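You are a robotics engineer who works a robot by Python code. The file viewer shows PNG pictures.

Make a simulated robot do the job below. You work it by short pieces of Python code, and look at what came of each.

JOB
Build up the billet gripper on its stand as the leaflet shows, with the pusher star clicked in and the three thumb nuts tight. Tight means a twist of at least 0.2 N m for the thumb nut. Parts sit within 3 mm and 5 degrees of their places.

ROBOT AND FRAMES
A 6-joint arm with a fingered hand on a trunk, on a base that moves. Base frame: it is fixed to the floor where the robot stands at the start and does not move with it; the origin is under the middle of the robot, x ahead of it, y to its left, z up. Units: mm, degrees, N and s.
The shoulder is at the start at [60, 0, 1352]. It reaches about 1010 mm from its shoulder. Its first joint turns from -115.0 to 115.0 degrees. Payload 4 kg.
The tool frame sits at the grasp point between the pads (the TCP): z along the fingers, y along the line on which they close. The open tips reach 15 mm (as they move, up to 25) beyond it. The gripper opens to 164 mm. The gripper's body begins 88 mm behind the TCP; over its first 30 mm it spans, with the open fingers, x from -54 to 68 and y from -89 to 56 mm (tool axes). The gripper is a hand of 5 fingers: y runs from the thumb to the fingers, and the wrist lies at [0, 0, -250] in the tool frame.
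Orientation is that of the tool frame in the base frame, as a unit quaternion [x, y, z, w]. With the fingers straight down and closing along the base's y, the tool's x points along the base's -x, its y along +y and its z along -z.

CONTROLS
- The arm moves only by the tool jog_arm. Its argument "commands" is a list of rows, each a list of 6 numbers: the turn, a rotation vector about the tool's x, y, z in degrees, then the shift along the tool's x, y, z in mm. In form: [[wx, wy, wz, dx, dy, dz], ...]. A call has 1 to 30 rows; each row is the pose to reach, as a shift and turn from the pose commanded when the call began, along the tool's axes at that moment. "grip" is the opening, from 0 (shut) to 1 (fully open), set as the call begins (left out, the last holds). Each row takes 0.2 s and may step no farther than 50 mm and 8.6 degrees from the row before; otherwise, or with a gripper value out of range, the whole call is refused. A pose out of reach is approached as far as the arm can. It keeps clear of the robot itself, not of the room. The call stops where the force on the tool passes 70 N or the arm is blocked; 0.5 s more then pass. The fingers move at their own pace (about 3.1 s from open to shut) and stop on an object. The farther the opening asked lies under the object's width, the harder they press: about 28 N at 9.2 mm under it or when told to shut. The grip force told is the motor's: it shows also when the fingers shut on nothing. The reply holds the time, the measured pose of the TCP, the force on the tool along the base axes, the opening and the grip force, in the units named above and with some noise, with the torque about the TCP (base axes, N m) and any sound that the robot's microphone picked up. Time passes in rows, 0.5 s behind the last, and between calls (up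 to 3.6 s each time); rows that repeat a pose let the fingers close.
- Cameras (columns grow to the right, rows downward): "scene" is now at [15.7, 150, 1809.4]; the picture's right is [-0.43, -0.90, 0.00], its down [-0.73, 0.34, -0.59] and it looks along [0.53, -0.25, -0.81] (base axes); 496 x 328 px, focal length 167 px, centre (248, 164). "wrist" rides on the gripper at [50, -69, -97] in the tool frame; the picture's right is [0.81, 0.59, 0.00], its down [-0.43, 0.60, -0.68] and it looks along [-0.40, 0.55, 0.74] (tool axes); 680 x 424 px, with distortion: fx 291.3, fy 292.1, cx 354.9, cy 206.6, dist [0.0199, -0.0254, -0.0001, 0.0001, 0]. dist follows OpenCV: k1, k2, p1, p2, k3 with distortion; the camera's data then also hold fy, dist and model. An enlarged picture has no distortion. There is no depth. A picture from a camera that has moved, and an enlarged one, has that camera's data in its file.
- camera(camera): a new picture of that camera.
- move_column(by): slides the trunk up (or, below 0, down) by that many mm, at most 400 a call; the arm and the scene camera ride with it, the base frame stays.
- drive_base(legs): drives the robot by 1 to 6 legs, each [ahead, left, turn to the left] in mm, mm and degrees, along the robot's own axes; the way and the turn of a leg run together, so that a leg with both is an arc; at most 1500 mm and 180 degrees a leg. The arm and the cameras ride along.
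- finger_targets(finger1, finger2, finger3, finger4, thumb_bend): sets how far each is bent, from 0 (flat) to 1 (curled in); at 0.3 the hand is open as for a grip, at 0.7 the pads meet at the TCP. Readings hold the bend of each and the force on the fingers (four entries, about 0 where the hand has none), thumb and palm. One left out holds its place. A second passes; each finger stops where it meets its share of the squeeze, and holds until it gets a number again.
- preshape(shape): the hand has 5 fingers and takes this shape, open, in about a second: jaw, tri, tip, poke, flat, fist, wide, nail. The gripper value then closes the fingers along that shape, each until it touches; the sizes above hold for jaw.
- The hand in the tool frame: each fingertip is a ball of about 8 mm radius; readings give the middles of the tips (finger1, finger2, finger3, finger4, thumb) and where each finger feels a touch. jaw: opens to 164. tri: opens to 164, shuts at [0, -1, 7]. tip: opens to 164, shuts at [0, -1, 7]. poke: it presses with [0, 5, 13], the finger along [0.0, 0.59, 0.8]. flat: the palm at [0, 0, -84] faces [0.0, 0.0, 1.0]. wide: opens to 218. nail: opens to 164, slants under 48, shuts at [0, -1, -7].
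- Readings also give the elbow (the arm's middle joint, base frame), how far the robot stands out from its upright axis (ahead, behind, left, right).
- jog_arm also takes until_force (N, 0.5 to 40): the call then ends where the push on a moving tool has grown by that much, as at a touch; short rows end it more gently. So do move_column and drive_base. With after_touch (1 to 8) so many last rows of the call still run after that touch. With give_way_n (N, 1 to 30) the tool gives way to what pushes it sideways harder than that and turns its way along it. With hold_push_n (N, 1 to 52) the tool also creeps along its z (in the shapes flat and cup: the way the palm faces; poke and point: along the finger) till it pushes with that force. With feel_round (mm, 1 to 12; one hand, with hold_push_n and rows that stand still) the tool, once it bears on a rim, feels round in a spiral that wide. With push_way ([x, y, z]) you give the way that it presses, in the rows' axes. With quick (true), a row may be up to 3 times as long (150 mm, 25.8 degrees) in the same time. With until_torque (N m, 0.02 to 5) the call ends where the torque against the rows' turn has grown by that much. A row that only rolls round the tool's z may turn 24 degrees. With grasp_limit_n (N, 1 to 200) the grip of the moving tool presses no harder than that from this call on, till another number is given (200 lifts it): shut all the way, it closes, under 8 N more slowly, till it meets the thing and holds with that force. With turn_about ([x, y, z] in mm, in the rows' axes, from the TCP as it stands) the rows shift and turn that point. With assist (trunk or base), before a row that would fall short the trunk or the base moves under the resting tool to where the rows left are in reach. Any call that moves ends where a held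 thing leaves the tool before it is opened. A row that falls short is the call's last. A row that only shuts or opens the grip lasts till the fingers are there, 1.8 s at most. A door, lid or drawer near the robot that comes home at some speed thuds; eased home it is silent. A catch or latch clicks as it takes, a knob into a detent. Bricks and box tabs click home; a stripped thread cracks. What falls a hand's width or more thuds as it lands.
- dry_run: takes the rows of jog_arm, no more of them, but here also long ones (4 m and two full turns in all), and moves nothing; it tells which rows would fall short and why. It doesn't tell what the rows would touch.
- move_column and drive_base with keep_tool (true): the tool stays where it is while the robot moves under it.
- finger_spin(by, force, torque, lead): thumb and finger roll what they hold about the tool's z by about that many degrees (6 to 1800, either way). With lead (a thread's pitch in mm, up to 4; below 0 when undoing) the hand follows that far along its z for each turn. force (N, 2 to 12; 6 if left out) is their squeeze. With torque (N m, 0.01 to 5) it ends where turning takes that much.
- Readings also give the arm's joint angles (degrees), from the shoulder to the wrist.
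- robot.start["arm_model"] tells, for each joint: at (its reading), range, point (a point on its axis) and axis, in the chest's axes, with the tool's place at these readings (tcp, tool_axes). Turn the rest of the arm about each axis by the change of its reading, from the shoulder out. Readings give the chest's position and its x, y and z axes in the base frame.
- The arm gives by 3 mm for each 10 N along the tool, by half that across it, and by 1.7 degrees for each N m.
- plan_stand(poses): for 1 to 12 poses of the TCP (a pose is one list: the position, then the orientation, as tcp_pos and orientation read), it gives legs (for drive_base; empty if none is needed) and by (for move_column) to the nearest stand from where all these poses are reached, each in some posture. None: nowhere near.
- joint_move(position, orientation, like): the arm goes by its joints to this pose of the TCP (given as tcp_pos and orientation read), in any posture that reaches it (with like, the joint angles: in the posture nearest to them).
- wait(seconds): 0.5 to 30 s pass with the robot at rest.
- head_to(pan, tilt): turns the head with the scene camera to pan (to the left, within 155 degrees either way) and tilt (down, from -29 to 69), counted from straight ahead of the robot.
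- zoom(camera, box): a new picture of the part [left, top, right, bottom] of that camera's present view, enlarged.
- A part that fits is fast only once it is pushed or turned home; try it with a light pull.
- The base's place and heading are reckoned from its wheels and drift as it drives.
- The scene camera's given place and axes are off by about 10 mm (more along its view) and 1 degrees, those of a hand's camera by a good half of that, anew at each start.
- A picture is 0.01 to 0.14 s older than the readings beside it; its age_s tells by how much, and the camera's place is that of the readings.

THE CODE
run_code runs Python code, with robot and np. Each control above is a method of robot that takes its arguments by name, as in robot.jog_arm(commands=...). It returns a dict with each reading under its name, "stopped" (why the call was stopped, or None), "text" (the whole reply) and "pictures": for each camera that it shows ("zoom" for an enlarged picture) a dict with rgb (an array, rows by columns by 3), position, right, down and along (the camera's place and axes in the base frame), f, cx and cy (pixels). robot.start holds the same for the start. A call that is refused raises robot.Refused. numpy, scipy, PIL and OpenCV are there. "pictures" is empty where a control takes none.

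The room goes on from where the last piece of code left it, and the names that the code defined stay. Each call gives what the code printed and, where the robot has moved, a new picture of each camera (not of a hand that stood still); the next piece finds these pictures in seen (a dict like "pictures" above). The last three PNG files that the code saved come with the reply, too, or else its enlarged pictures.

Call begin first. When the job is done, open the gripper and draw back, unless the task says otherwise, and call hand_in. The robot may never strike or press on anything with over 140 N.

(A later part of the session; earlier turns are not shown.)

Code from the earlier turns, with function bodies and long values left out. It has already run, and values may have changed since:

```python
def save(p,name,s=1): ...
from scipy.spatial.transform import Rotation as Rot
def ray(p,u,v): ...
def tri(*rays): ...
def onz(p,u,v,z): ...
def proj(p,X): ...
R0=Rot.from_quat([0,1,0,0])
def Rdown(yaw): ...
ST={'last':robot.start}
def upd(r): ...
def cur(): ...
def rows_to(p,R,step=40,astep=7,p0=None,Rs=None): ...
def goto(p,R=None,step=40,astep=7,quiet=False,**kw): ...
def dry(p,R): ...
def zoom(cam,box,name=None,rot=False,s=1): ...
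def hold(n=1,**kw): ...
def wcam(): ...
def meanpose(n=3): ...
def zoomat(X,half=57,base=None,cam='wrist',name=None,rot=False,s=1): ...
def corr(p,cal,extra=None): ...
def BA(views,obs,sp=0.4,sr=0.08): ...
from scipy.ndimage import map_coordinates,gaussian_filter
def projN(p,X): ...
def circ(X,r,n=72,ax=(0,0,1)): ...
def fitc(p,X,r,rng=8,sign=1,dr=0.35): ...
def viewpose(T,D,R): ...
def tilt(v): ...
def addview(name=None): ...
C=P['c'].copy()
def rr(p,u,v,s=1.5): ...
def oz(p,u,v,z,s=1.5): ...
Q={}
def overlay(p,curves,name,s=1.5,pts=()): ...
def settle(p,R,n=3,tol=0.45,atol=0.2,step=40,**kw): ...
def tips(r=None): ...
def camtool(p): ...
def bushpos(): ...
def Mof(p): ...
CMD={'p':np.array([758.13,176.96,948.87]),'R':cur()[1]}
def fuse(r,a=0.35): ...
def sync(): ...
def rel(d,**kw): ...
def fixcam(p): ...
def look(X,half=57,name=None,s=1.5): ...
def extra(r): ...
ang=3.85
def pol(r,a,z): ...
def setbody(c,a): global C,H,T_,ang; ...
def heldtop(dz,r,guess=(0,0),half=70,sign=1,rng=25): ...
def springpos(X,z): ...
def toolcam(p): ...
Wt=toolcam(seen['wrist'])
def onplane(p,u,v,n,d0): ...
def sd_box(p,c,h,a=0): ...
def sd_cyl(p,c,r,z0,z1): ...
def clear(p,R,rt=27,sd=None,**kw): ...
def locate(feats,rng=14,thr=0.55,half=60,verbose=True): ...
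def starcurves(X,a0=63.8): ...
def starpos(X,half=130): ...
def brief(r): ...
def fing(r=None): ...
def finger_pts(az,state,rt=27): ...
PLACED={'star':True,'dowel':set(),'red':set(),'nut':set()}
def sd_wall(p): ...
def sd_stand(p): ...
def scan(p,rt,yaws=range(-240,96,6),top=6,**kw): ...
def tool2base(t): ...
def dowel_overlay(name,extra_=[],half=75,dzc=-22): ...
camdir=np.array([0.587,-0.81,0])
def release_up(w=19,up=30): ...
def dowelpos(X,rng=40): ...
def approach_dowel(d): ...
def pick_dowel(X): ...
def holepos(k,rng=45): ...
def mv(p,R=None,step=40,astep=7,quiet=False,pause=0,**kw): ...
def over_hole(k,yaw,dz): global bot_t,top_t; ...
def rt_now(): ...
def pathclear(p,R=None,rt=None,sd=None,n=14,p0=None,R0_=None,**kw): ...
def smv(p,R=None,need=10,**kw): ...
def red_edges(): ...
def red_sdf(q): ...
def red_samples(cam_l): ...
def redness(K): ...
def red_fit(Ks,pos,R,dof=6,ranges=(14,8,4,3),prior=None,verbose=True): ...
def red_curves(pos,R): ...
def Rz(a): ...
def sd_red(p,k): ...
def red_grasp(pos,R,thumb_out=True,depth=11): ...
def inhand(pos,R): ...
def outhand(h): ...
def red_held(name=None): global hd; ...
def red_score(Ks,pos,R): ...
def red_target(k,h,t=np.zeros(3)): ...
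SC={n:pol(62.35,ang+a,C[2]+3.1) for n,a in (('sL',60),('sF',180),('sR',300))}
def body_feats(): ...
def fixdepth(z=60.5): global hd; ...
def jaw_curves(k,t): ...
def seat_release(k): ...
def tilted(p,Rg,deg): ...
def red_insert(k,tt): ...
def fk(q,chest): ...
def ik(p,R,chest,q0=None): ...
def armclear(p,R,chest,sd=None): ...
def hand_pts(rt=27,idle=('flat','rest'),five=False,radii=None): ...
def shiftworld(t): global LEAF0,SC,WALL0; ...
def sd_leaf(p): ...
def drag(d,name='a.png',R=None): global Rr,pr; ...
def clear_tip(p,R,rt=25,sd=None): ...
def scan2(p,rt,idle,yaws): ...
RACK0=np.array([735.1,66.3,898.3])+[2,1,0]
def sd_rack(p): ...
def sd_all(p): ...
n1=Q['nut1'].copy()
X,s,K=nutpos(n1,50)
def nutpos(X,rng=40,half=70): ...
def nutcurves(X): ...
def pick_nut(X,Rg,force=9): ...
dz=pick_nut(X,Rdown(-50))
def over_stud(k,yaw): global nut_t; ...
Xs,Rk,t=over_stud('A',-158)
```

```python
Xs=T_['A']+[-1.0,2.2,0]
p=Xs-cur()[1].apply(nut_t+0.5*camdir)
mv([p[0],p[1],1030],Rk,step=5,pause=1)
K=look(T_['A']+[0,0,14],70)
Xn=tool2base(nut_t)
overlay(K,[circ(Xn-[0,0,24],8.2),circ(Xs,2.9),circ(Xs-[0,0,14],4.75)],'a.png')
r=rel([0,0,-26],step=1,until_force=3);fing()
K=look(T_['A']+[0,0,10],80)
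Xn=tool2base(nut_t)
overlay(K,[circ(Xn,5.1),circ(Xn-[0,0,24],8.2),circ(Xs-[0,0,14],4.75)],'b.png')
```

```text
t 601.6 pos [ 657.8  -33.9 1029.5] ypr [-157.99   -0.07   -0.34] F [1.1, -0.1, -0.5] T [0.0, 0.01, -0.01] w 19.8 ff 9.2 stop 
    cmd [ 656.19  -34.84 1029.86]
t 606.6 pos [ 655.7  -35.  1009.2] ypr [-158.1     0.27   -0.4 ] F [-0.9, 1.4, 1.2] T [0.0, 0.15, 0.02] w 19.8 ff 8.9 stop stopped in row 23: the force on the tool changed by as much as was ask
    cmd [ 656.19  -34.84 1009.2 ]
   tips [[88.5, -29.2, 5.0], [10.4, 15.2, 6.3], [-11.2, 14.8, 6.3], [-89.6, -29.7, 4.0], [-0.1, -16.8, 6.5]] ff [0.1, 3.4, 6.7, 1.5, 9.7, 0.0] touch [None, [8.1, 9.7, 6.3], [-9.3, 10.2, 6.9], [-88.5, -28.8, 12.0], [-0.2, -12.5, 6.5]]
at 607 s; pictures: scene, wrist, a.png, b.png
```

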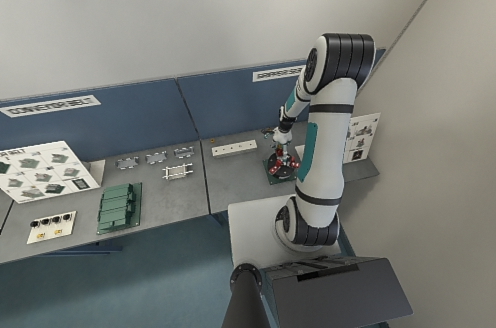

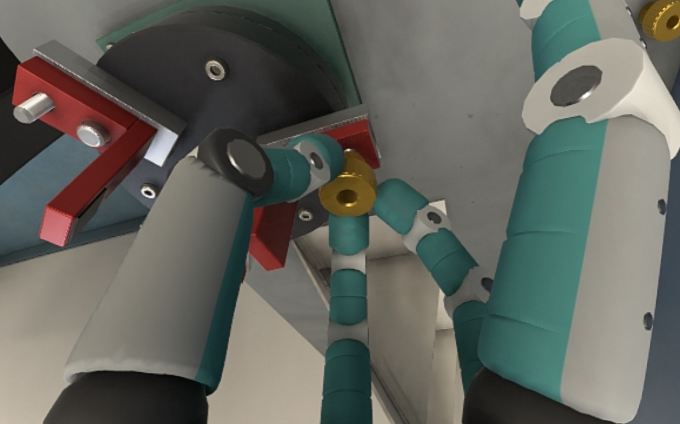

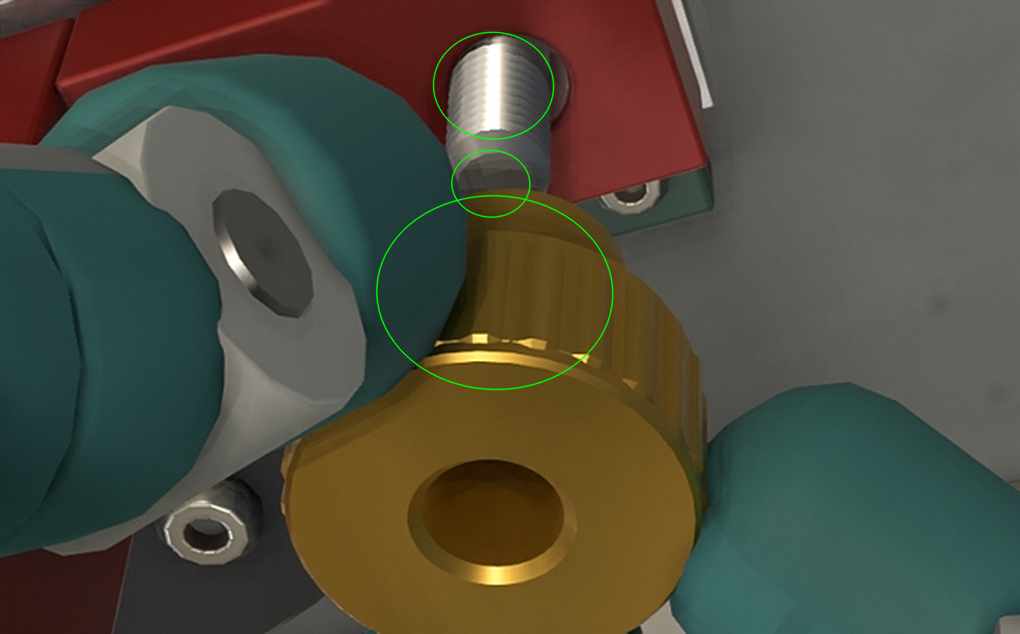

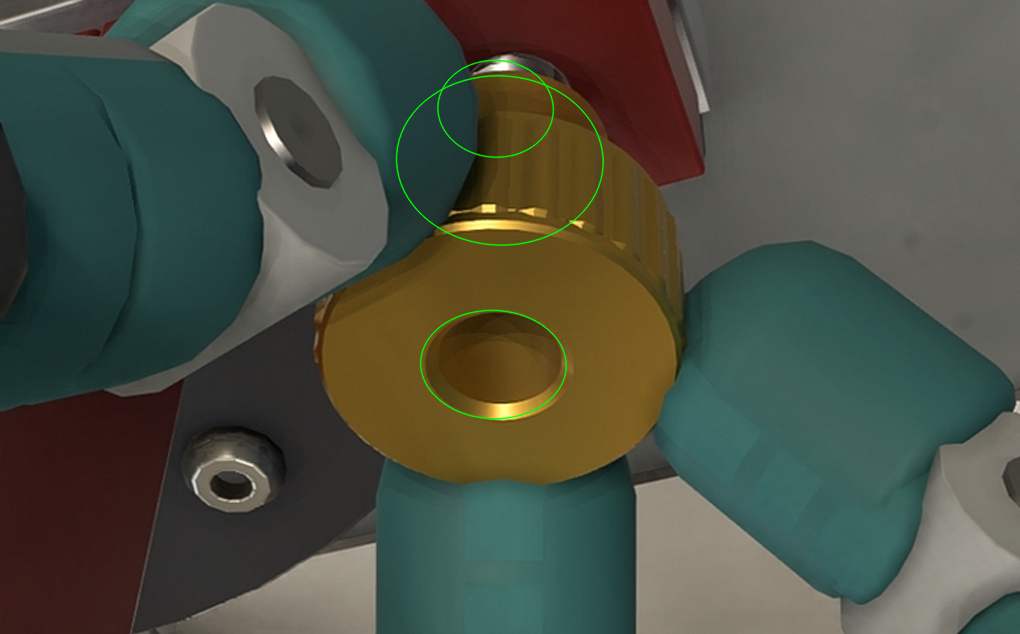

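```python
r=hold(4,grip=32/164); brief(r); fing()
def nut_z(k,guess,name=None,t=None):
    """height of the nut's top on the stud's axis"""
    Xg=np.array([*Xs[:2],guess])
    X,s,K=nutpos(Xg,44,half=80)
    o,d=ray(K,*projN(K,X)[0])
    dd=d[:2];lam=(Xs[:2]-o[:2])@dd/(dd@dd);Y=o+lam*d
    if name: overlay(K,nutcurves(Y)+[circ(Xs-[0,0,14],4.75)],name)
    print('nut top z',round(Y[2],1),'lateral',(Y-Xs)[:2],s)
    return Y[2]
z=nut_z('A',1007,'a.png')
```

```text
t 608.4 pos [ 655.2  -33.3 1009.4] ypr [-157.99   -0.09   -0.45] F [0.08, 0.31, 0.34] T [-0.01, -0.02, -0.01] w 32.7 ff 0.0 stop 
   tips [[113.2, -36.7, -11.0], [13.7, 18.1, 6.3], [-14.0, 19.2, 7.5], [-112.2, -36.0, -9.9], [0.8, -24.6, 6.1]] ff [0.1, 0.0, 0.0, 0.0, 0.0, 0.1] touch None
nut top z 1007.3 lateral [ 0.92 -0.26] 2.34
at 608 s; pictures: scene, wrist, a.png
```

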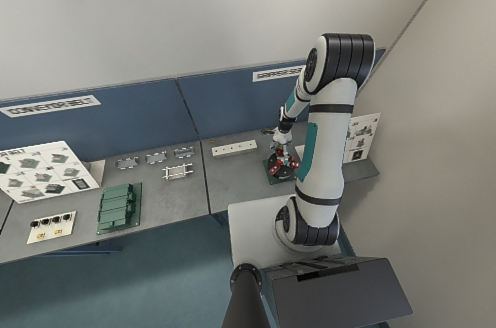

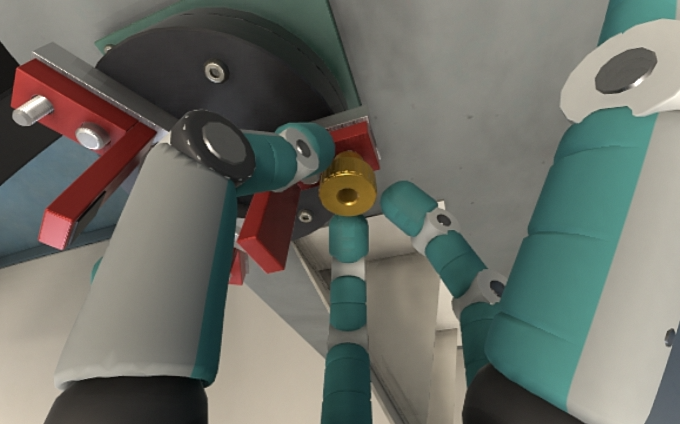

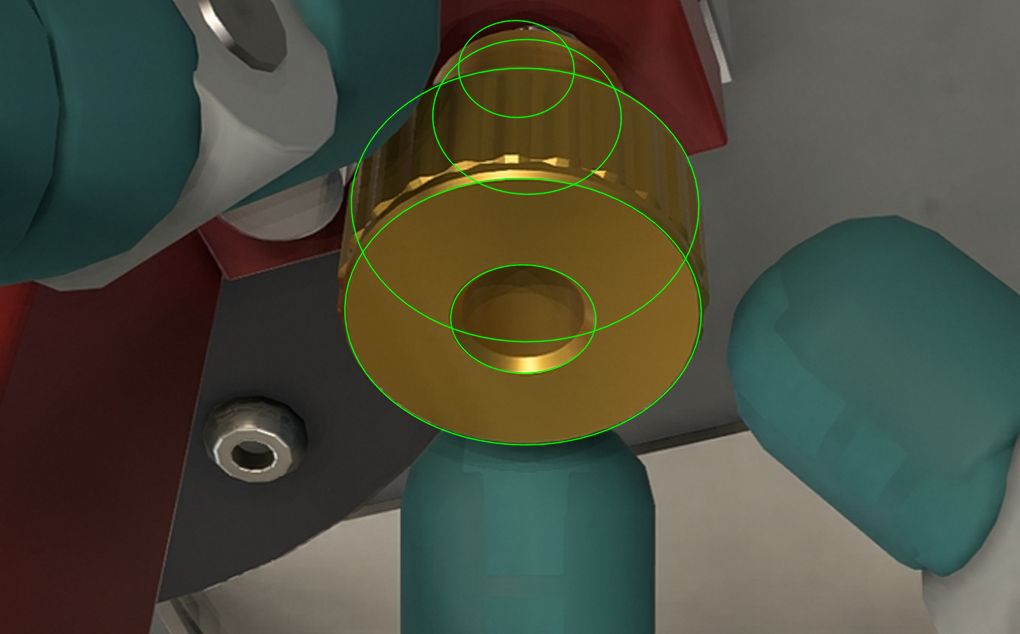

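```python
r=upd(robot.finger_spin(by=360,lead=1.25,force=6,torque=0.1)); print(r['text'])
old=CMD['p'].copy(); sync(); print(old,CMD['p'])
CMD['p']=np.array([old[0],old[1],CMD['p'][2]])
z=nut_z('A',1006,'a.png')
```

```text
clock: 629.5
tcp_pos: [655.5, -36.2, 1011.5]
orientation: [0.958, -0.286, -0.004, 0.007]
force: [-2.4, -4.1, 3.3]
mean force: [0.61, -2.55, 0.99]
ft_torque: [-0.06, 0.09, 0.16]
grip_width: 51.6
finger_force: 0.1
shape: tip
bend: [0.0, 0.57, 0.55, 0.0, 0.57]
finger forces: [0.0, 0.0, 5.2, 0.0, 0.0, 0.1]
fingertips: [[110.5, -36.3, -8.8], [19.9, 27.7, 6.5], [-22.1, 31.4, 7.1], [-111.8, -36.0, -11.1], [-0.6, -34.5, 7.2]]
touch: [-, -, [-25.1, 25.9, 8.3], -, -]
joint angles: [11.1, 38.0, 0.0, 115.6, -1.9, 26.9, 113.6]
elbow: [445.0, 10.8, 1607.7]
trunk travel left (down, up): [-880.0, 110.0]
robot x, y, heading: [141.9, 56.3, -0.3]
stands out: [638.0, 348.0, 317.0, 318.0]
chest position: [144.7, 59.2, 1351.7]
chest axes: [[1.0, -0.005, -0.0012], [0.005, 1.0, 0.0001], [0.0012, -0.0001, 1.0]]
head pan, tilt: [-10.1, 62.1]
fingers rolled: 27.0
strokes: 2
stopped: the twist at the wrist rose to the torque asked for
[ 656.19  -34.84 1009.2 ] [ 655.5  -36.2 1011.5]
nut top z 1005.3 lateral [ 0.18 -0.5 ] 1.7
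at 629 s; pictures: scene, wrist, a.png
```

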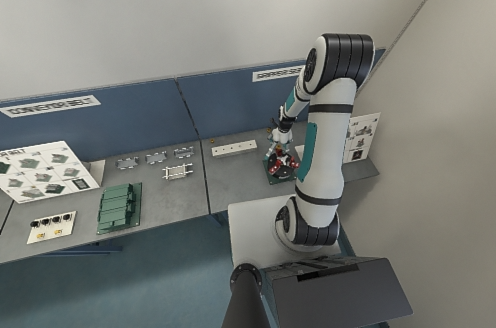

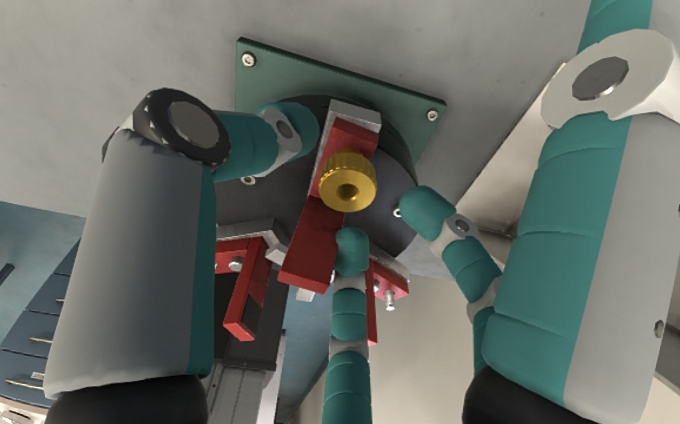

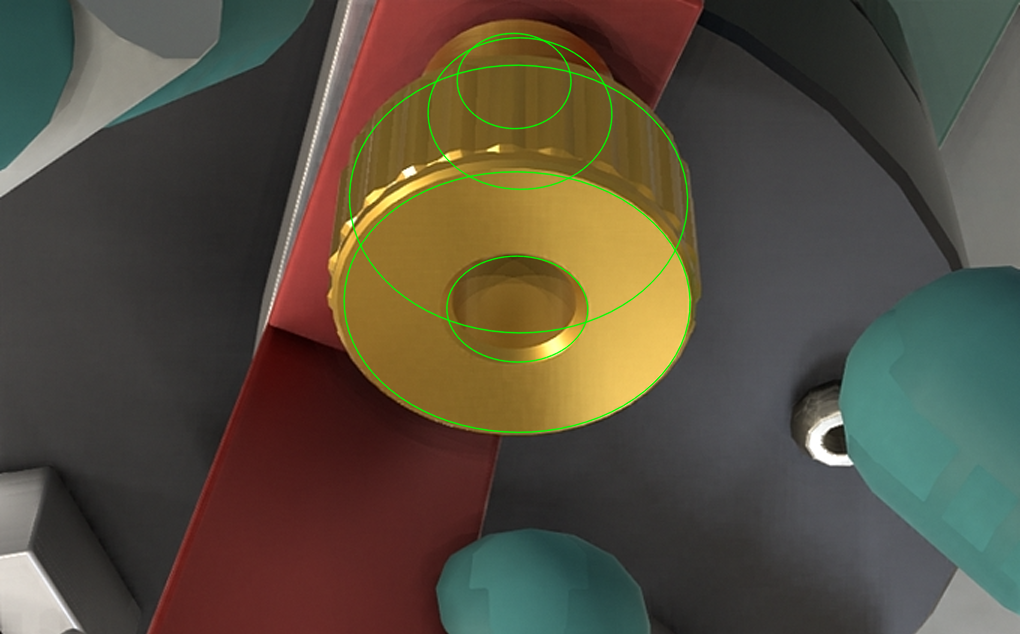

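```python
brief(ST['last'])
Rnow=CMD['R']
r=mv([656.0,-34.8,1011.5],Rdown(-190),astep=2,pause=1);fing()
r=hold(2,grip=36/164)
r=mv([656.0,-34.8,1035],Rdown(-190),step=4,until_force=4);fing()
r=mv([656.0,-34.8,1060],Rdown(-158),astep=4,pause=2);fing()
t=locate([(SC[n],2.2,0) for n in SC]+[(T_['B'],2.9,0)],thr=0.62,rng=14);print(t)
Xs=T_['A']+t[0]
z=nut_z('A',1006,'a.png')
K=look(C+[0,0,30],200,'b.png')
```

```text
t 629.5 pos [ 655.5  -36.2 1011.5] ypr [146.76   0.67  -0.64] F [0.61, -2.55, 0.99] T [-0.06, 0.09, 0.16] w 51.6 ff 0.1 stop the twist at the wrist rose to the torque asked for
   >> fingers rolled: 27.0
   >> strokes: 2
   >> stopped: the twist at the wrist rose to the torque asked for
t 632.3 pos [ 655.3  -33.9 1008.9] ypr [169.56  -0.21  -0.25] F [0.0, 0.0, -0.1] T [0.01, -0.01, 0.02] w 51.6 ff 0.2 stop 
    cmd [ 655.72  -34.44 1010.47]
   tips [[112.5, -36.1, -9.7], [19.9, 27.7, 6.5], [-19.5, 27.6, 6.6], [-111.8, -36.0, -11.1], [-0.6, -34.5, 7.2]] ff [0.0, 0.0, 0.0, 0.0, 0.0, 0.1] touch None
t 635.7 pos [ 657.   -34.6 1034.1] ypr [170.25  -0.49   0.3 ] F [0.8, 0.5, -0.3] T [0.0, 0.02, 0.01] w 36.5 ff 0.0 stop 
    cmd [ 656.3   -34.74 1034.73]
   tips [[112.0, -35.7, -10.4], [15.4, 21.3, 6.8], [-14.7, 20.9, 6.1], [-113.2, -37.1, -11.3], [0.6, -25.6, 6.2]] ff [0.0, 0.0, 0.0, 0.1, 0.1, 0.1] touch None
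t 637.8 pos [ 655.9  -33.9 1059.1] ypr [-158.32   -0.02   -0.11] F [-0.23, 0.74, -0.05] T [-0.03, 0.02, -0.02] w 36.5 ff 0.1 stop 
    cmd [ 655.94  -34.29 1059.49]
   tips [[112.0, -35.7, -10.4], [15.4, 21.3, 6.8], [-14.7, 20.9, 6.1], [-113.2, -37.1, -11.3], [0.6, -25.6, 6.2]] ff [0.0, 0.0, 0.1, 0.0, 0.1, 0.0] touch None
    [600.38  13.87 953.3 ] 0.73 [-1.17  0.61  0.  ]
    [510.69 -46.29 953.3 ] 0.59 [5.11 0.88 0.  ]
    [607.63 -93.88 953.3 ] 0.87 [-1.87  0.16  0.  ]
    [526.56  27.   990.4 ] 0.7 [-1.3   1.53  0.  ]
(array([-1.09,  1.06,  0.72]), [0.4, 0.5, 0.6])
nut top z 1006.1 lateral [-0.13  0.04] 1.97
at 638 s; pictures: scene, wrist, a.png, b.png
```

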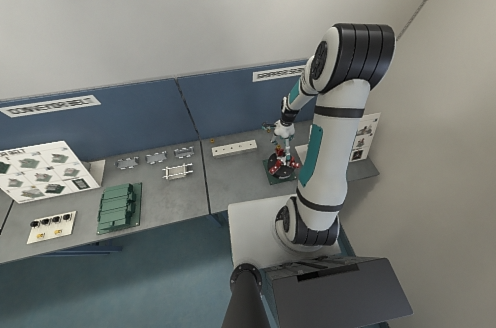

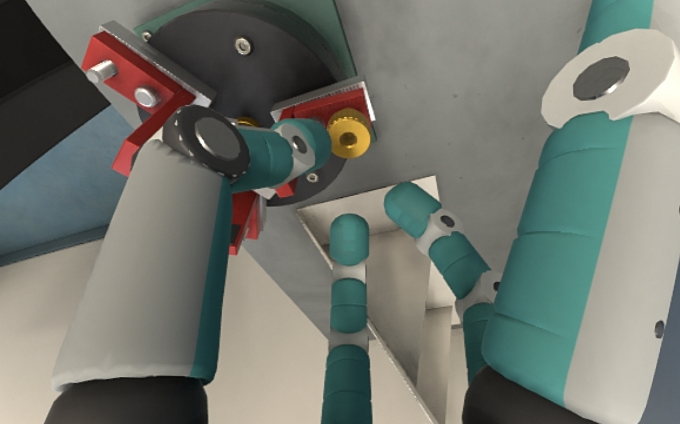

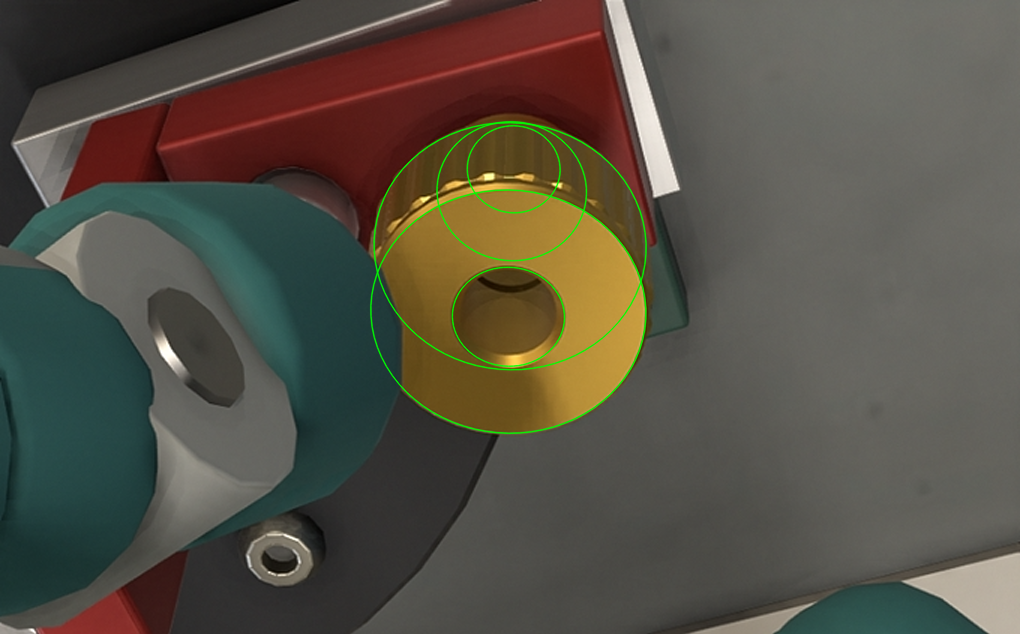

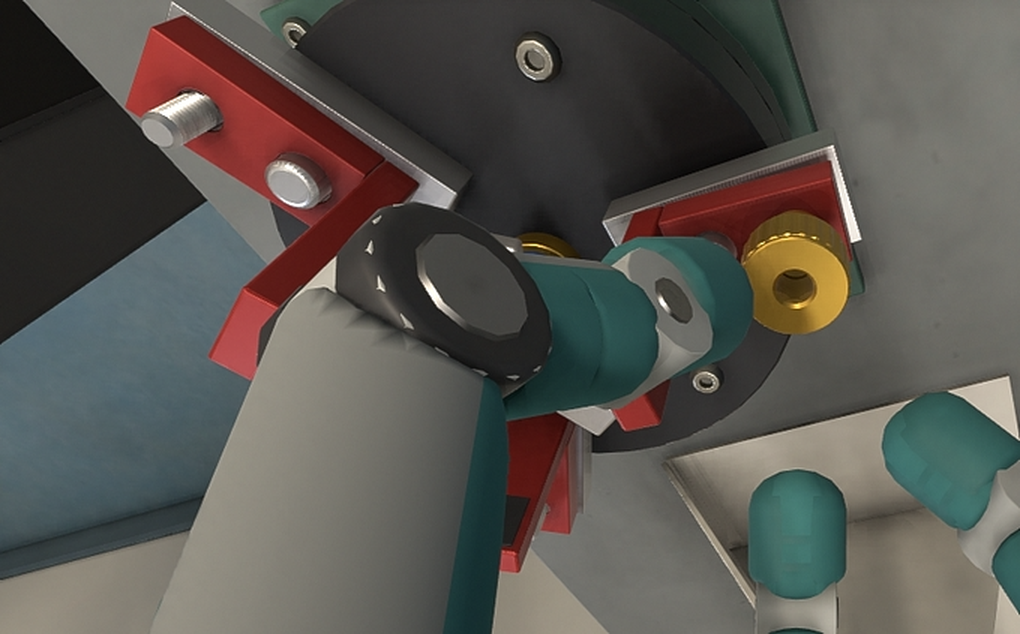

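```python
rel([0,0,20],quiet=True)
def ft(wait=0,**kw):
    r=upd(robot.finger_targets(**kw))
    if wait: r=upd(robot.wait(seconds=wait))
    return r
def radii(r=None):
    r=r or ST['last'];return [(round(float(np.hypot(*t_[:2])),1),t_[2]) for t_ in r['fingertips']]
r=ft(2,finger1=0.45,finger4=0.45,finger2=0.6,finger3=0.6,thumb_bend=0.6);print(radii(),r['bend']);save(wcam(),'a.png',1.5)
r=ft(2,finger1=0.45,finger4=0.9);print(radii(),r['bend'],r['fingertips'],r['finger forces']);save(wcam(),'b.png',1.5)
r=ft(2,finger1=0.45,finger4=0.45);print(radii(),r['bend'])
```

```text
[(90.7, 7.2), (29.1, 5.9), (28.3, 6.4), (88.2, 8.0), (28.7, 6.2)] [0.29, 0.6, 0.6, 0.3, 0.59]
[(76.7, 9.3), (29.1, 5.9), (28.3, 6.4), (32.2, 10.4), (28.7, 6.2)] [0.36, 0.6, 0.6, 0.56, 0.59] [[72.8, -24.1, 9.3], [17.0, 23.6, 5.9], [-16.4, 23.1, 6.4], [-30.6, -9.9, 10.4], [0.3, -28.7, 6.2]] [0.0, 0.1, 0.1, 0.1, 0.1, 0.0]
[(63.9, 8.2), (29.1, 5.9), (28.3, 6.4), (57.7, 5.9), (28.7, 6.2)] [0.42, 0.6, 0.6, 0.45, 0.59]
at 648 s; pictures: scene, wrist, a.png, b.png
```

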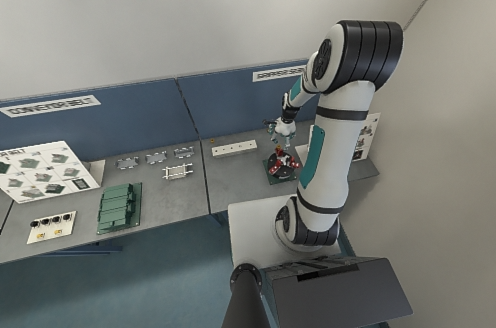

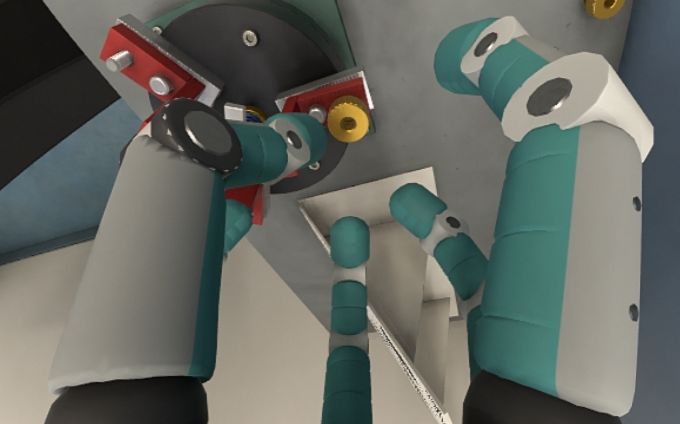

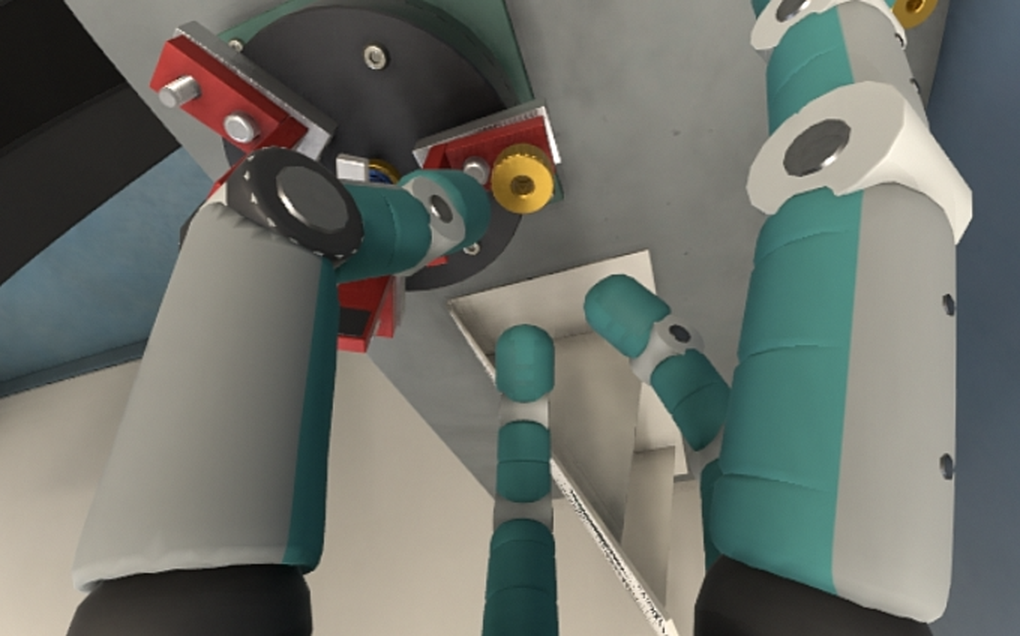

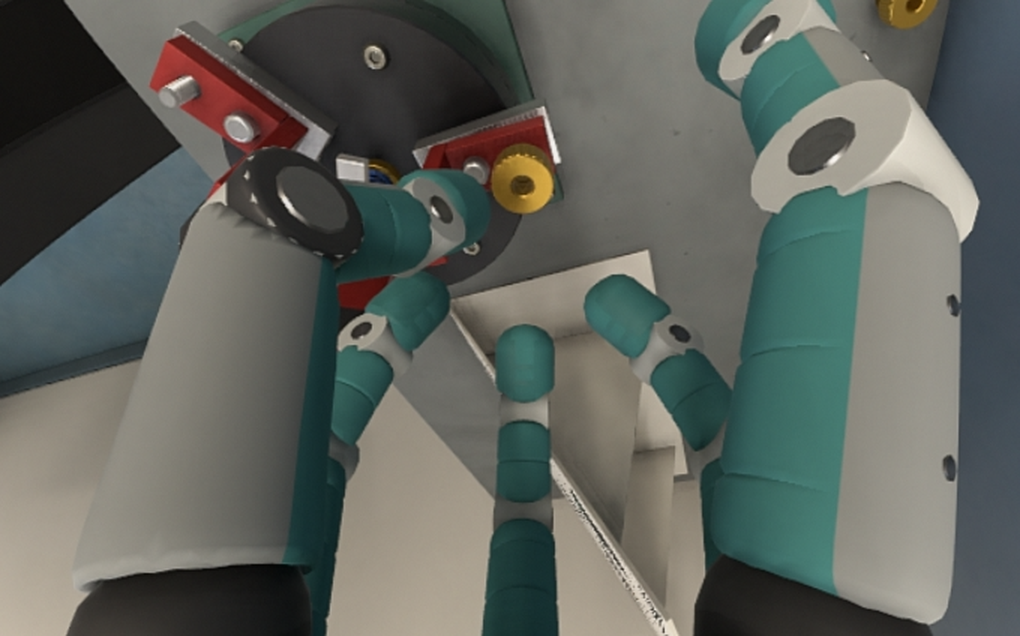

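```python
def clear_r(p,R,rad,only=None,sd=None):
    HP,HR,HL=hand_pts(radii=rad);d=(sd or sd_all)(np.array(p)+R.apply(HP))-HR
    if only: d=np.where([l in only for l in HL],d,99)
    return int(round(d.min())),HL[d.argmin()]
for z in (1007,1003):
    print('z',z)
    for r4 in (55,58,61,64,68):
        print(r4,[clear_r([*T_['A'][:2],z],Rdown(y),[58,26,26,r4,26],only=['f4'])[0] for y in range(-194,-120,6)])
    print('act',[clear_r([*T_['A'][:2],z],Rdown(y),[58,26,26,60,26],only=['f1','f2','f3','th','cam'])[0] for y in range(-194,-120,6)])
print(list(range(-194,-120,6)))
r=hold(1,grasp_limit_n=14);print(radii())
```

```text
z 1007
55 [9, 5, 3, 2, 2, 3, 3, 3, 2, 2, 3, 5, 9]
58 [8, 3, 1, 2, 3, 4, 3, 4, 3, 1, 1, 3, 8]
61 [6, 1, -2, -1, 0, 2, 0, 2, 0, -1, -2, 1, 7]
64 [6, -1, -5, -4, -2, -1, -3, -1, -3, -4, -5, 0, 6]
68 [6, -1, -7, -7, -6, -5, -6, -4, -6, -7, -7, -1, 6]
act [1, 5, 8, 12, 15, 16, 16, 16, 15, 12, 8, 5, 1]
z 1003
55 [8, 4, 2, 2, 2, 3, 3, 3, 2, 2, 2, 4, 8]
58 [7, 2, -1, 0, 2, 3, 2, 3, 2, 0, -1, 2, 7]
61 [6, 0, -3, -2, -1, 0, -1, 1, -1, -3, -3, 0, 6]
64 [5, -1, -6, -5, -3, -2, -4, -2, -4, -5, -6, -1, 6]
68 [6, -1, -8, -8, -7, -5, -7, -5, -7, -8, -8, -1, 6]
act [1, 5, 8, 12, 13, 13, 13, 13, 14, 12, 8, 5, 1]
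[-194, -188, -182, -176, -170, -164, -158, -152, -146, -140, -134, -128, -122]
[(61.2, 7.4), (29.1, 5.9), (28.3, 6.4), (57.7, 5.9), (28.7, 6.2)]
at 649 s; pictures: scene, wrist
```

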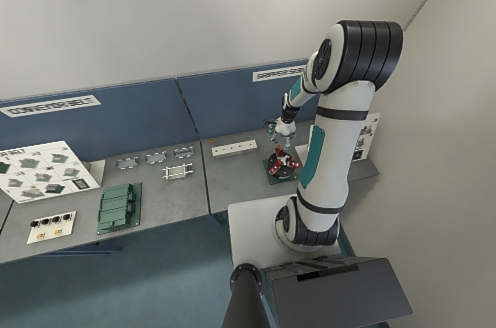

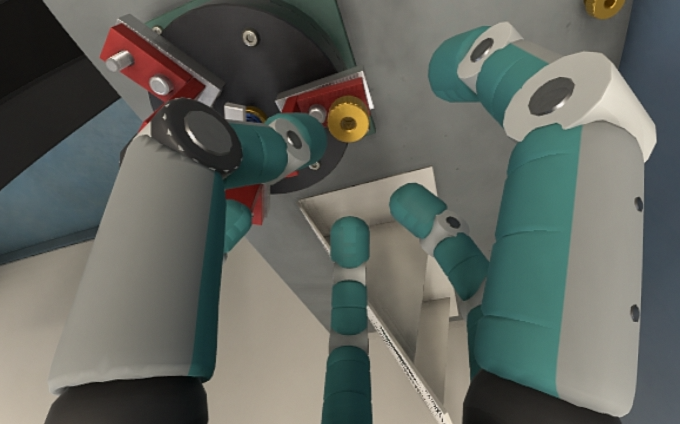

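```python
r=ft(3,finger1=0.35,finger4=1.0,finger2=0.56,finger3=0.56,thumb_bend=0.56);print(radii(),r['bend'],r['fingertips'],r['finger forces'])
r=ft(2,finger4=1.0);print(radii(),r['bend'],r['fingertips'],r['finger forces'])
save(wcam(),'a.png',1.5)
```

```text
[(80.0, 6.3), (37.1, 6.8), (36.7, 7.2), (15.6, -38.7), (37.0, 6.1)] [0.35, 0.56, 0.56, 0.95, 0.56] [[76.0, -24.9, 6.3], [22.1, 29.8, 6.8], [-22.1, 29.3, 7.2], [14.6, 5.4, -38.7], [0.3, -37.0, 6.1]] [0.0, 0.0, 0.0, 0.0, 0.0, 0.0]
[(80.0, 6.3), (37.1, 6.8), (36.7, 7.2), (20.4, -47.4), (37.0, 6.1)] [0.35, 0.56, 0.56, 1.0, 0.56] [[76.0, -24.9, 6.3], [22.1, 29.8, 6.8], [-22.1, 29.3, 7.2], [19.7, 5.4, -47.4], [0.3, -37.0, 6.1]] [0.0, 0.0, 0.0, 0.0, 0.1, 0.1]
at 656 s; pictures: scene, wrist, a.png
```

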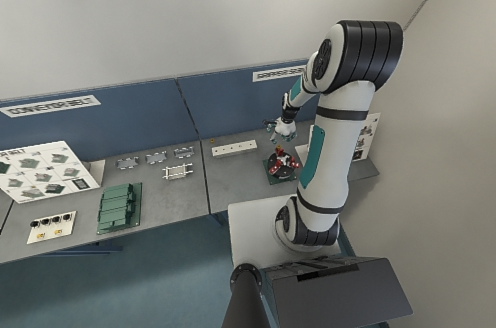

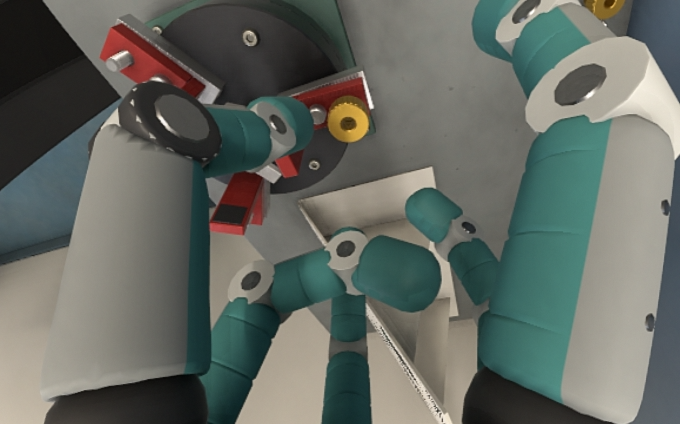

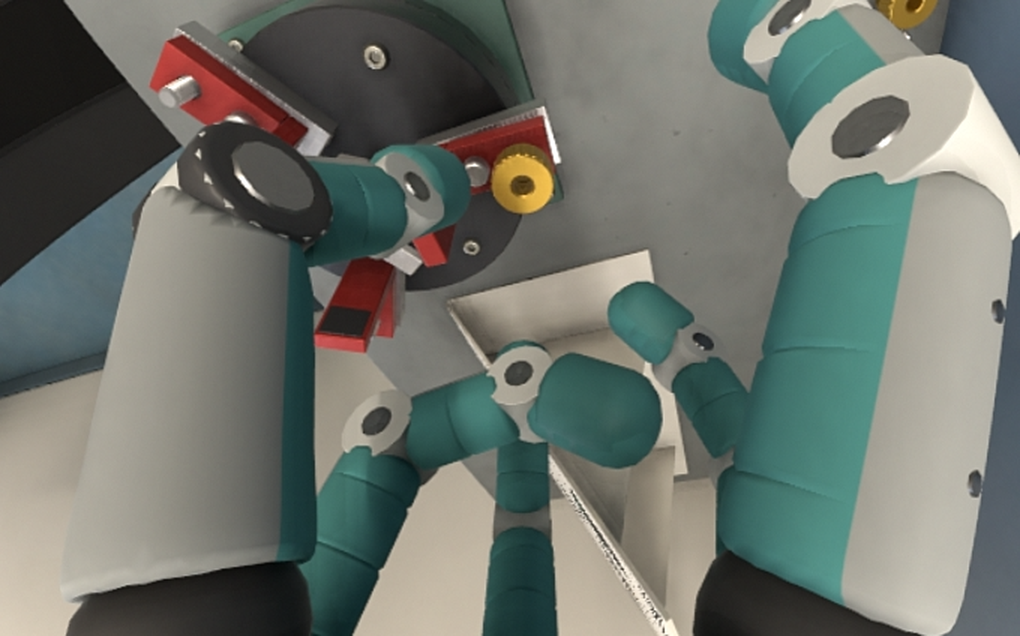

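```python
n4=[0.309,-0.951,0]
for nm,uv,o in [('PIP',(376,420),11),('DIP',(519,372),9),('PIPlow',(385,390),9)]:
    X=onplane(Wt,uv[0]/1.5,uv[1]/1.5,n4,o);print(nm,X,'radial',X@np.array([-0.951,-0.309,0]))
```

```text
PIP [-25.85 -19.97 -41.3 ] radial 30.75776885371741
DIP [  5.12  -7.8  -34.35] radial -2.4589397816618295
PIPlow [-28.08 -18.59 -31.29] radial 32.445825096707445
at 656 s; pictures: none, as the robot has not moved
```

```python
_fp_old=finger_pts
def finger_pts(az,state,rt=27):
    if state=='grip' and rt<0:
        ch=[(46,-100),(30.8,-41.3),(-2.5,-34.4),(-20,-47)];pts=[];rad=[]
        for a,b in zip(ch[:-1],ch[1:]):
            for t in np.linspace(0,1,7):
                r_=a[0]+(b[0]-a[0])*t;pts.append([r_*np.cos(np.radians(az)),r_*np.sin(np.radians(az)),a[1]+(b[1]-a[1])*t]);rad.append(10.5)
        return pts,rad
    return _fp_old(az,state,rt)
print([clear_r([*T_['A'][:2],1003],Rdown(y),[58,26,26,-1,26]) for y in range(-188,-126,6)])
OPEN=0.605
r=ft(1,finger1=0.45,finger2=OPEN,finger3=OPEN,thumb_bend=OPEN);print(radii())
mv([Xs[0],Xs[1],1040],Rdown(-158),step=10,pause=1)
Xn,s,K=nutpos(np.array([Xs[0],Xs[1],1005.8]),24);print(Xn-Xs,s)
mv([Xs[0],Xs[1],1007.5],Rdown(-158),step=3,until_force=2.5,pause=1);fing()
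Xn,s,K=nutpos(np.array([Xs[0],Xs[1],1005.8]),24);print(Xn-CMD['p'],s);overlay(K,nutcurves(Xn),'a.png')
```

```text
[(5, 'f3'), (5, 'f4'), (5, 'f4'), (5, 'f4'), (5, 'f4'), (5, 'f4'), (5, 'f4'), (5, 'f4'), (5, 'f4'), (5, 'f4'), (5, 'th')]
[(58.7, 6.3), (29.2, 6.9), (29.4, 6.6), (20.4, -47.4), (29.2, 6.0)]
t 659.2 pos [ 655.5  -36.4 1040.5] ypr [-157.85    0.13    0.09] F [0.3, 0.1, -0.1] T [-0.01, -0.01, 0.0] w 42.2 ff 0.0 stop 
    cmd [ 655.07  -35.79 1040.18]
[ 0.71  1.01 14.68] 2.17
t 661.8 pos [ 653.6  -34.2 1007.7] ypr [-157.85    0.13    0.09] F [-0.4, -0.4, 0.4] T [0.0, 0.01, -0.02] w 42.2 ff 0.1 stop 
    cmd [ 654.42  -35.04 1007.57]
   tips [[55.9, -17.8, 6.3], [16.8, 23.9, 6.9], [-17.2, 23.9, 6.6], [19.7, 5.4, -47.4], [-0.5, -29.2, 6.0]] ff [0.0, 0.1, 0.0, 0.0, 0.0, 0.0] touch None
[ 1.75  0.39 -1.77] 2.02
at 662 s; pictures: scene, wrist, a.png
```

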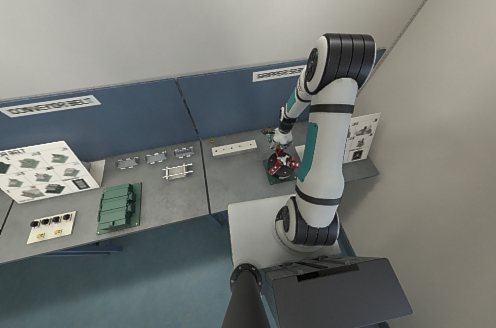

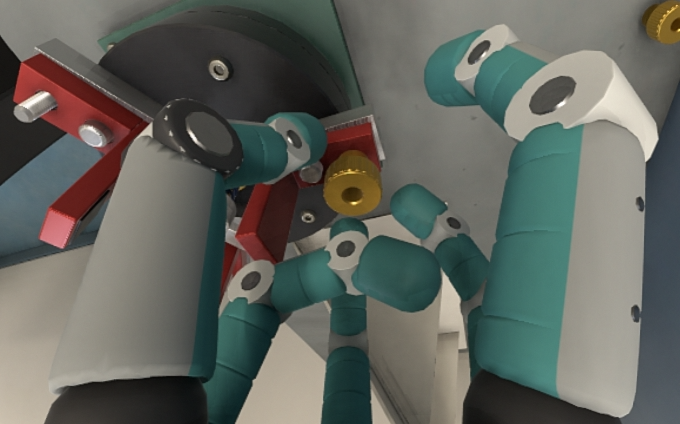

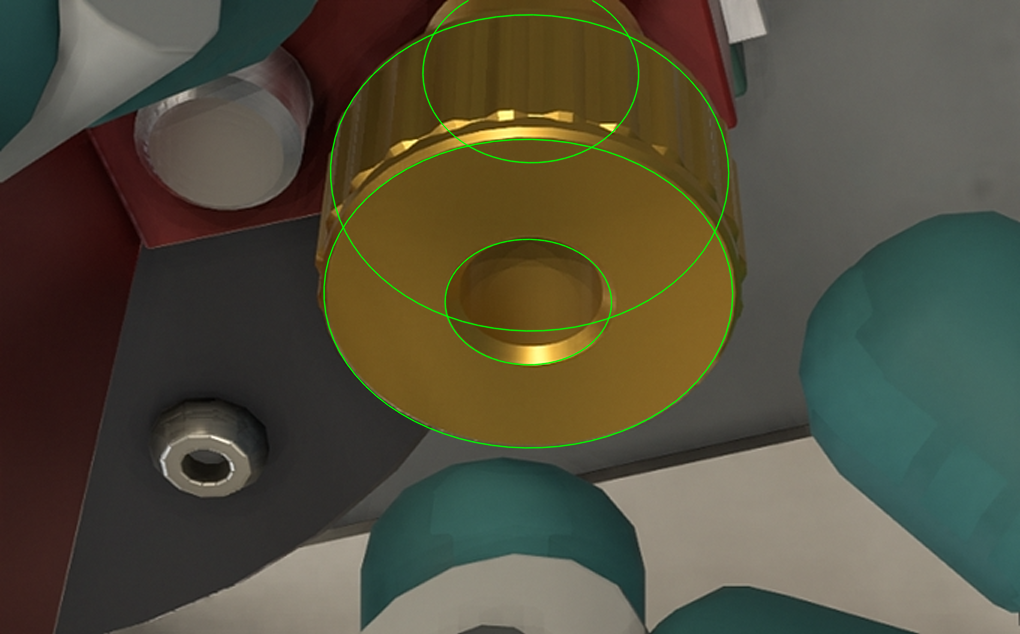

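```python
def raw(rows,**kw):
    r=upd(robot.jog_arm(commands=[list(map(float,x)) for x in rows],**kw))
    l=np.array(rows[-1],float)
    if not r['stopped']:
        CMD['p']=CMD['p']+CMD['R'].apply(l[3:]); CMD['R']=CMD['R']*Rot.from_rotvec(l[:3],degrees=True)
    return r
def yaw_now():
    return (cur()[1]*R0.inv()).as_euler('ZYX',degrees=True)[0]
def dyaw(a,b): return (a-b+180)%360-180
def spin(deg,dzt=0,step=9,pause=0,**kw):
    n=int(np.ceil(abs(deg)/step));rows=[[0,0,deg*i/n,0,0,dzt*i/n] for i in range(1,n+1)];rows+=[rows[-1]]*pause
    y0=yaw_now();r=raw(rows,**kw)
    if r['stopped']:
        d=-dyaw(yaw_now(),y0);CMD['p']=CMD['p']+CMD['R'].apply([0,0,dzt*d/deg]);CMD['R']=CMD['R']*Rot.from_rotvec([0,0,d],degrees=True)
    return r
def short(r,tag=''):
    print(tag,'t',r['clock'],'yaw',round(yaw_now(),1),'F',r.get('mean force',r['force']),'T',r['ft_torque'],'ff',r['finger forces'][:5],'r',[x[0] for x in radii(r)],(r['stopped'] or '')[:60],[l for l in r['text'].split('\n') if 'heard' in l])
rel([1.7,0.4,0],pause=1)
OPEN=0.615
r=ft(0,finger2=OPEN,finger3=OPEN,thumb_bend=OPEN);short(r,'open')
r=spin(-26,grasp_limit_n=12);short(r,'back')
r=ft(0,finger2=.75,finger3=.75,thumb_bend=.75);short(r,'close')
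r=hold(2);short(r,'hold')
r=spin(52,0.18,step=6.5,pause=2,until_torque=0.12);short(r,'turn')
r=ft(0,finger2=OPEN,finger3=OPEN,thumb_bend=OPEN);short(r,'open')
r=hold(1);short(r,'hold')
```

```text
t 662.3 pos [ 655.6  -33.4 1007.7] ypr [-157.99    0.13    0.09] F [-0.8, 0.0, 0.3] T [-0.01, -0.02, 0.0] w 42.2 ff 0.1 stop 
    cmd [ 656.01  -34.38 1007.59]
open t 663.2 yaw -157.9 F [0.15, 0.22, -0.11] T [-0.02, -0.01, 0.02] ff [0.0, 0.1, 0.0, 0.0, 0.1] r [58.7, 26.1, 27.0, 20.4, 26.5]  []
back t 664.2 yaw -131.8 F [0.0, -0.1, 0.7] T [0.04, -0.02, 0.03] ff [0.0, 0.0, 0.0, 0.1, 0.0] r [58.7, 26.1, 27.0, 20.4, 26.5]  []
close t 665.5 yaw -131.8 F [-1.08, 0.91, 0.74] T [0.0, 0.04, 0.0] ff [0.0, 1.9, 1.4, 0.0, 6.1] r [58.7, 20.1, 18.8, 20.4, 18.0]  []
hold t 666.0 yaw -131.8 F [-2.68, 1.7, 5.63] T [0.03, 0.1, 0.04] ff [0.0, 2.6, 2.5, 0.1, 7.4] r [58.7, 19.6, 18.1, 20.4, 16.5]  []
turn t 668.1 yaw 176.0 F [-0.47, 2.44, 3.94] T [0.02, 0.0, -0.01] ff [0.0, 3.0, 3.0, 0.0, 6.1] r [58.7, 19.6, 20.0, 20.4, 16.5]  []
open t 669.4 yaw 176.0 F [0.02, 0.18, 1.07] T [0.0, -0.02, -0.01] ff [0.1, 0.0, 0.0, 0.0, 0.0] r [58.7, 27.0, 27.5, 20.4, 26.9]  []
hold t 669.7 yaw 176.0 F [-0.16, 0.3, 0.05] T [0.01, -0.02, -0.03] ff [0.1, 0.0, 0.0, 0.0, 0.0] r [58.7, 26.3, 25.6, 20.4, 26.9]  []
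at 670 s; pictures: scene, wrist
```

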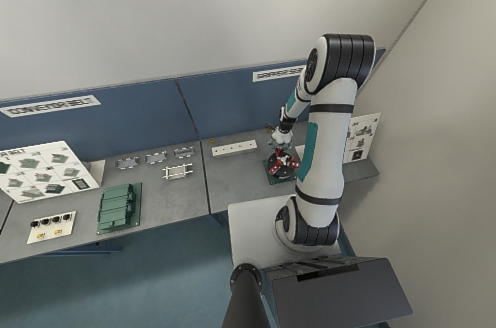

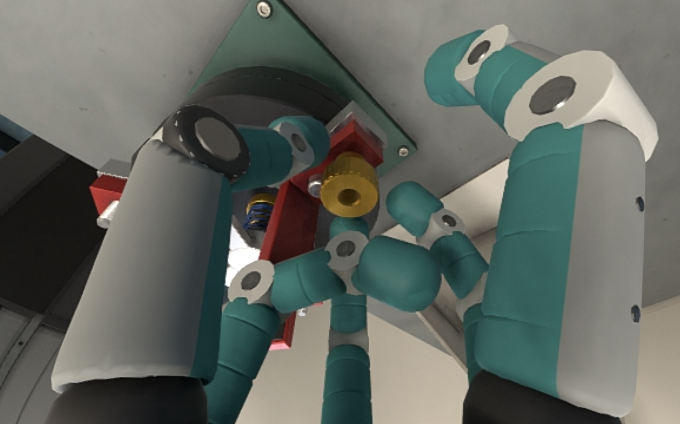

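```python
import inspect
z0=nut_z('A',1005.5,'a.png')
def stroke(dzt=0.18,ut=0.12,deg=52,verbose=True):
    r=spin(-deg,0,step=18)
    if r['stopped']: short(r,'back'); return r
    ft(0,finger2=.75,finger3=.75,thumb_bend=.75); r=hold(2)
    if verbose: short(r,'pinch')
    r=spin(deg,dzt,step=6.5,pause=2,until_torque=ut); short(r,'turn')
    rr=r
    ft(0,finger2=OPEN,finger3=OPEN,thumb_bend=OPEN); r=hold(1)
    if verbose: short(r,'open')
    return rr
for i in range(4):
    r=stroke()
    if r['stopped']: break
print(CMD['p'],cur()[0])
z1=nut_z('A',1005,'b.png')
```

```text
nut top z 1004.0 lateral [ 0.42 -0.37] 1.8
pinch t 672.5 yaw -131.9 F [-2.82, 2.18, 5.22] T [0.04, 0.04, 0.07] ff [0.1, 2.8, 2.6, 0.0, 8.0] r [58.7, 19.6, 20.7, 20.4, 16.1]  []
turn t 674.6 yaw 175.9 F [0.37, 1.15, 4.36] T [0.04, -0.01, 0.04] ff [0.0, 3.3, 3.1, 0.1, 6.9] r [58.7, 19.6, 20.7, 20.4, 15.2]  []
open t 676.2 yaw 175.9 F [-0.25, -0.02, -0.21] T [0.0, 0.0, 0.01] ff [0.0, 0.0, 0.0, 0.0, 0.0] r [58.7, 26.0, 27.1, 20.4, 26.0]  []
pinch t 679.0 yaw -132.0 F [-3.05, 2.12, 4.44] T [0.05, 0.09, 0.01] ff [0.0, 2.5, 2.4, 0.0, 8.2] r [58.7, 18.1, 20.1, 20.4, 14.6]  []
turn t 681.1 yaw 176.2 F [1.12, 3.14, 4.27] T [0.04, -0.01, 0.01] ff [0.0, 3.4, 2.0, 0.0, 7.5] r [58.7, 18.8, 21.3, 20.4, 14.6]  []
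open t 682.7 yaw 176.0 F [0.21, 0.14, 0.16] T [0.02, 0.0, 0.0] ff [0.1, 0.0, 0.0, 0.0, 0.1] r [58.7, 27.7, 26.6, 20.4, 26.1]  []
pinch t 685.6 yaw -131.8 F [-2.47, 1.75, 3.52] T [0.04, 0.05, 0.04] ff [0.1, 2.1, 2.4, 0.1, 7.4] r [58.7, 19.6, 20.2, 20.4, 15.5]  []
turn t 687.7 yaw 176.1 F [-0.55, 2.7, 3.42] T [0.06, -0.01, 0.0] ff [0.0, 2.9, 2.0, 0.0, 7.1] r [58.7, 19.1, 20.2, 20.4, 15.5]  []
open t 689.3 yaw 176.1 F [0.01, 0.06, 0.29] T [0.0, -0.02, 0.0] ff [0.0, 0.1, 0.0, 0.0, 0.0] r [58.7, 25.8, 26.0, 20.4, 26.5]  []
pinch t 692.1 yaw -131.9 F [-2.67, 2.61, 4.44] T [0.1, 0.06, -0.06] ff [0.0, 2.5, 2.6, 0.0, 7.9] r [58.7, 19.1, 20.3, 20.4, 16.2]  []
turn t 694.2 yaw 176.3 F [-2.41, 3.62, 2.84] T [0.09, 0.02, 0.05] ff [0.0, 2.1, 2.5, 0.0, 6.8] r [58.7, 18.2, 19.1, 20.4, 16.2]  []
open t 695.8 yaw 176.1 F [0.11, 0.03, -0.28] T [0.01, 0.02, -0.02] ff [0.1, 0.0, 0.1, 0.0, 0.0] r [58.7, 27.2, 27.5, 20.4, 26.8]  []
[ 656.01  -34.38 1006.69] [ 656.6  -35.8 1006.9]
nut top z 1002.8 lateral [-0.06  0.06] 2.01
at 696 s; pictures: scene, wrist, a.png, b.png
```

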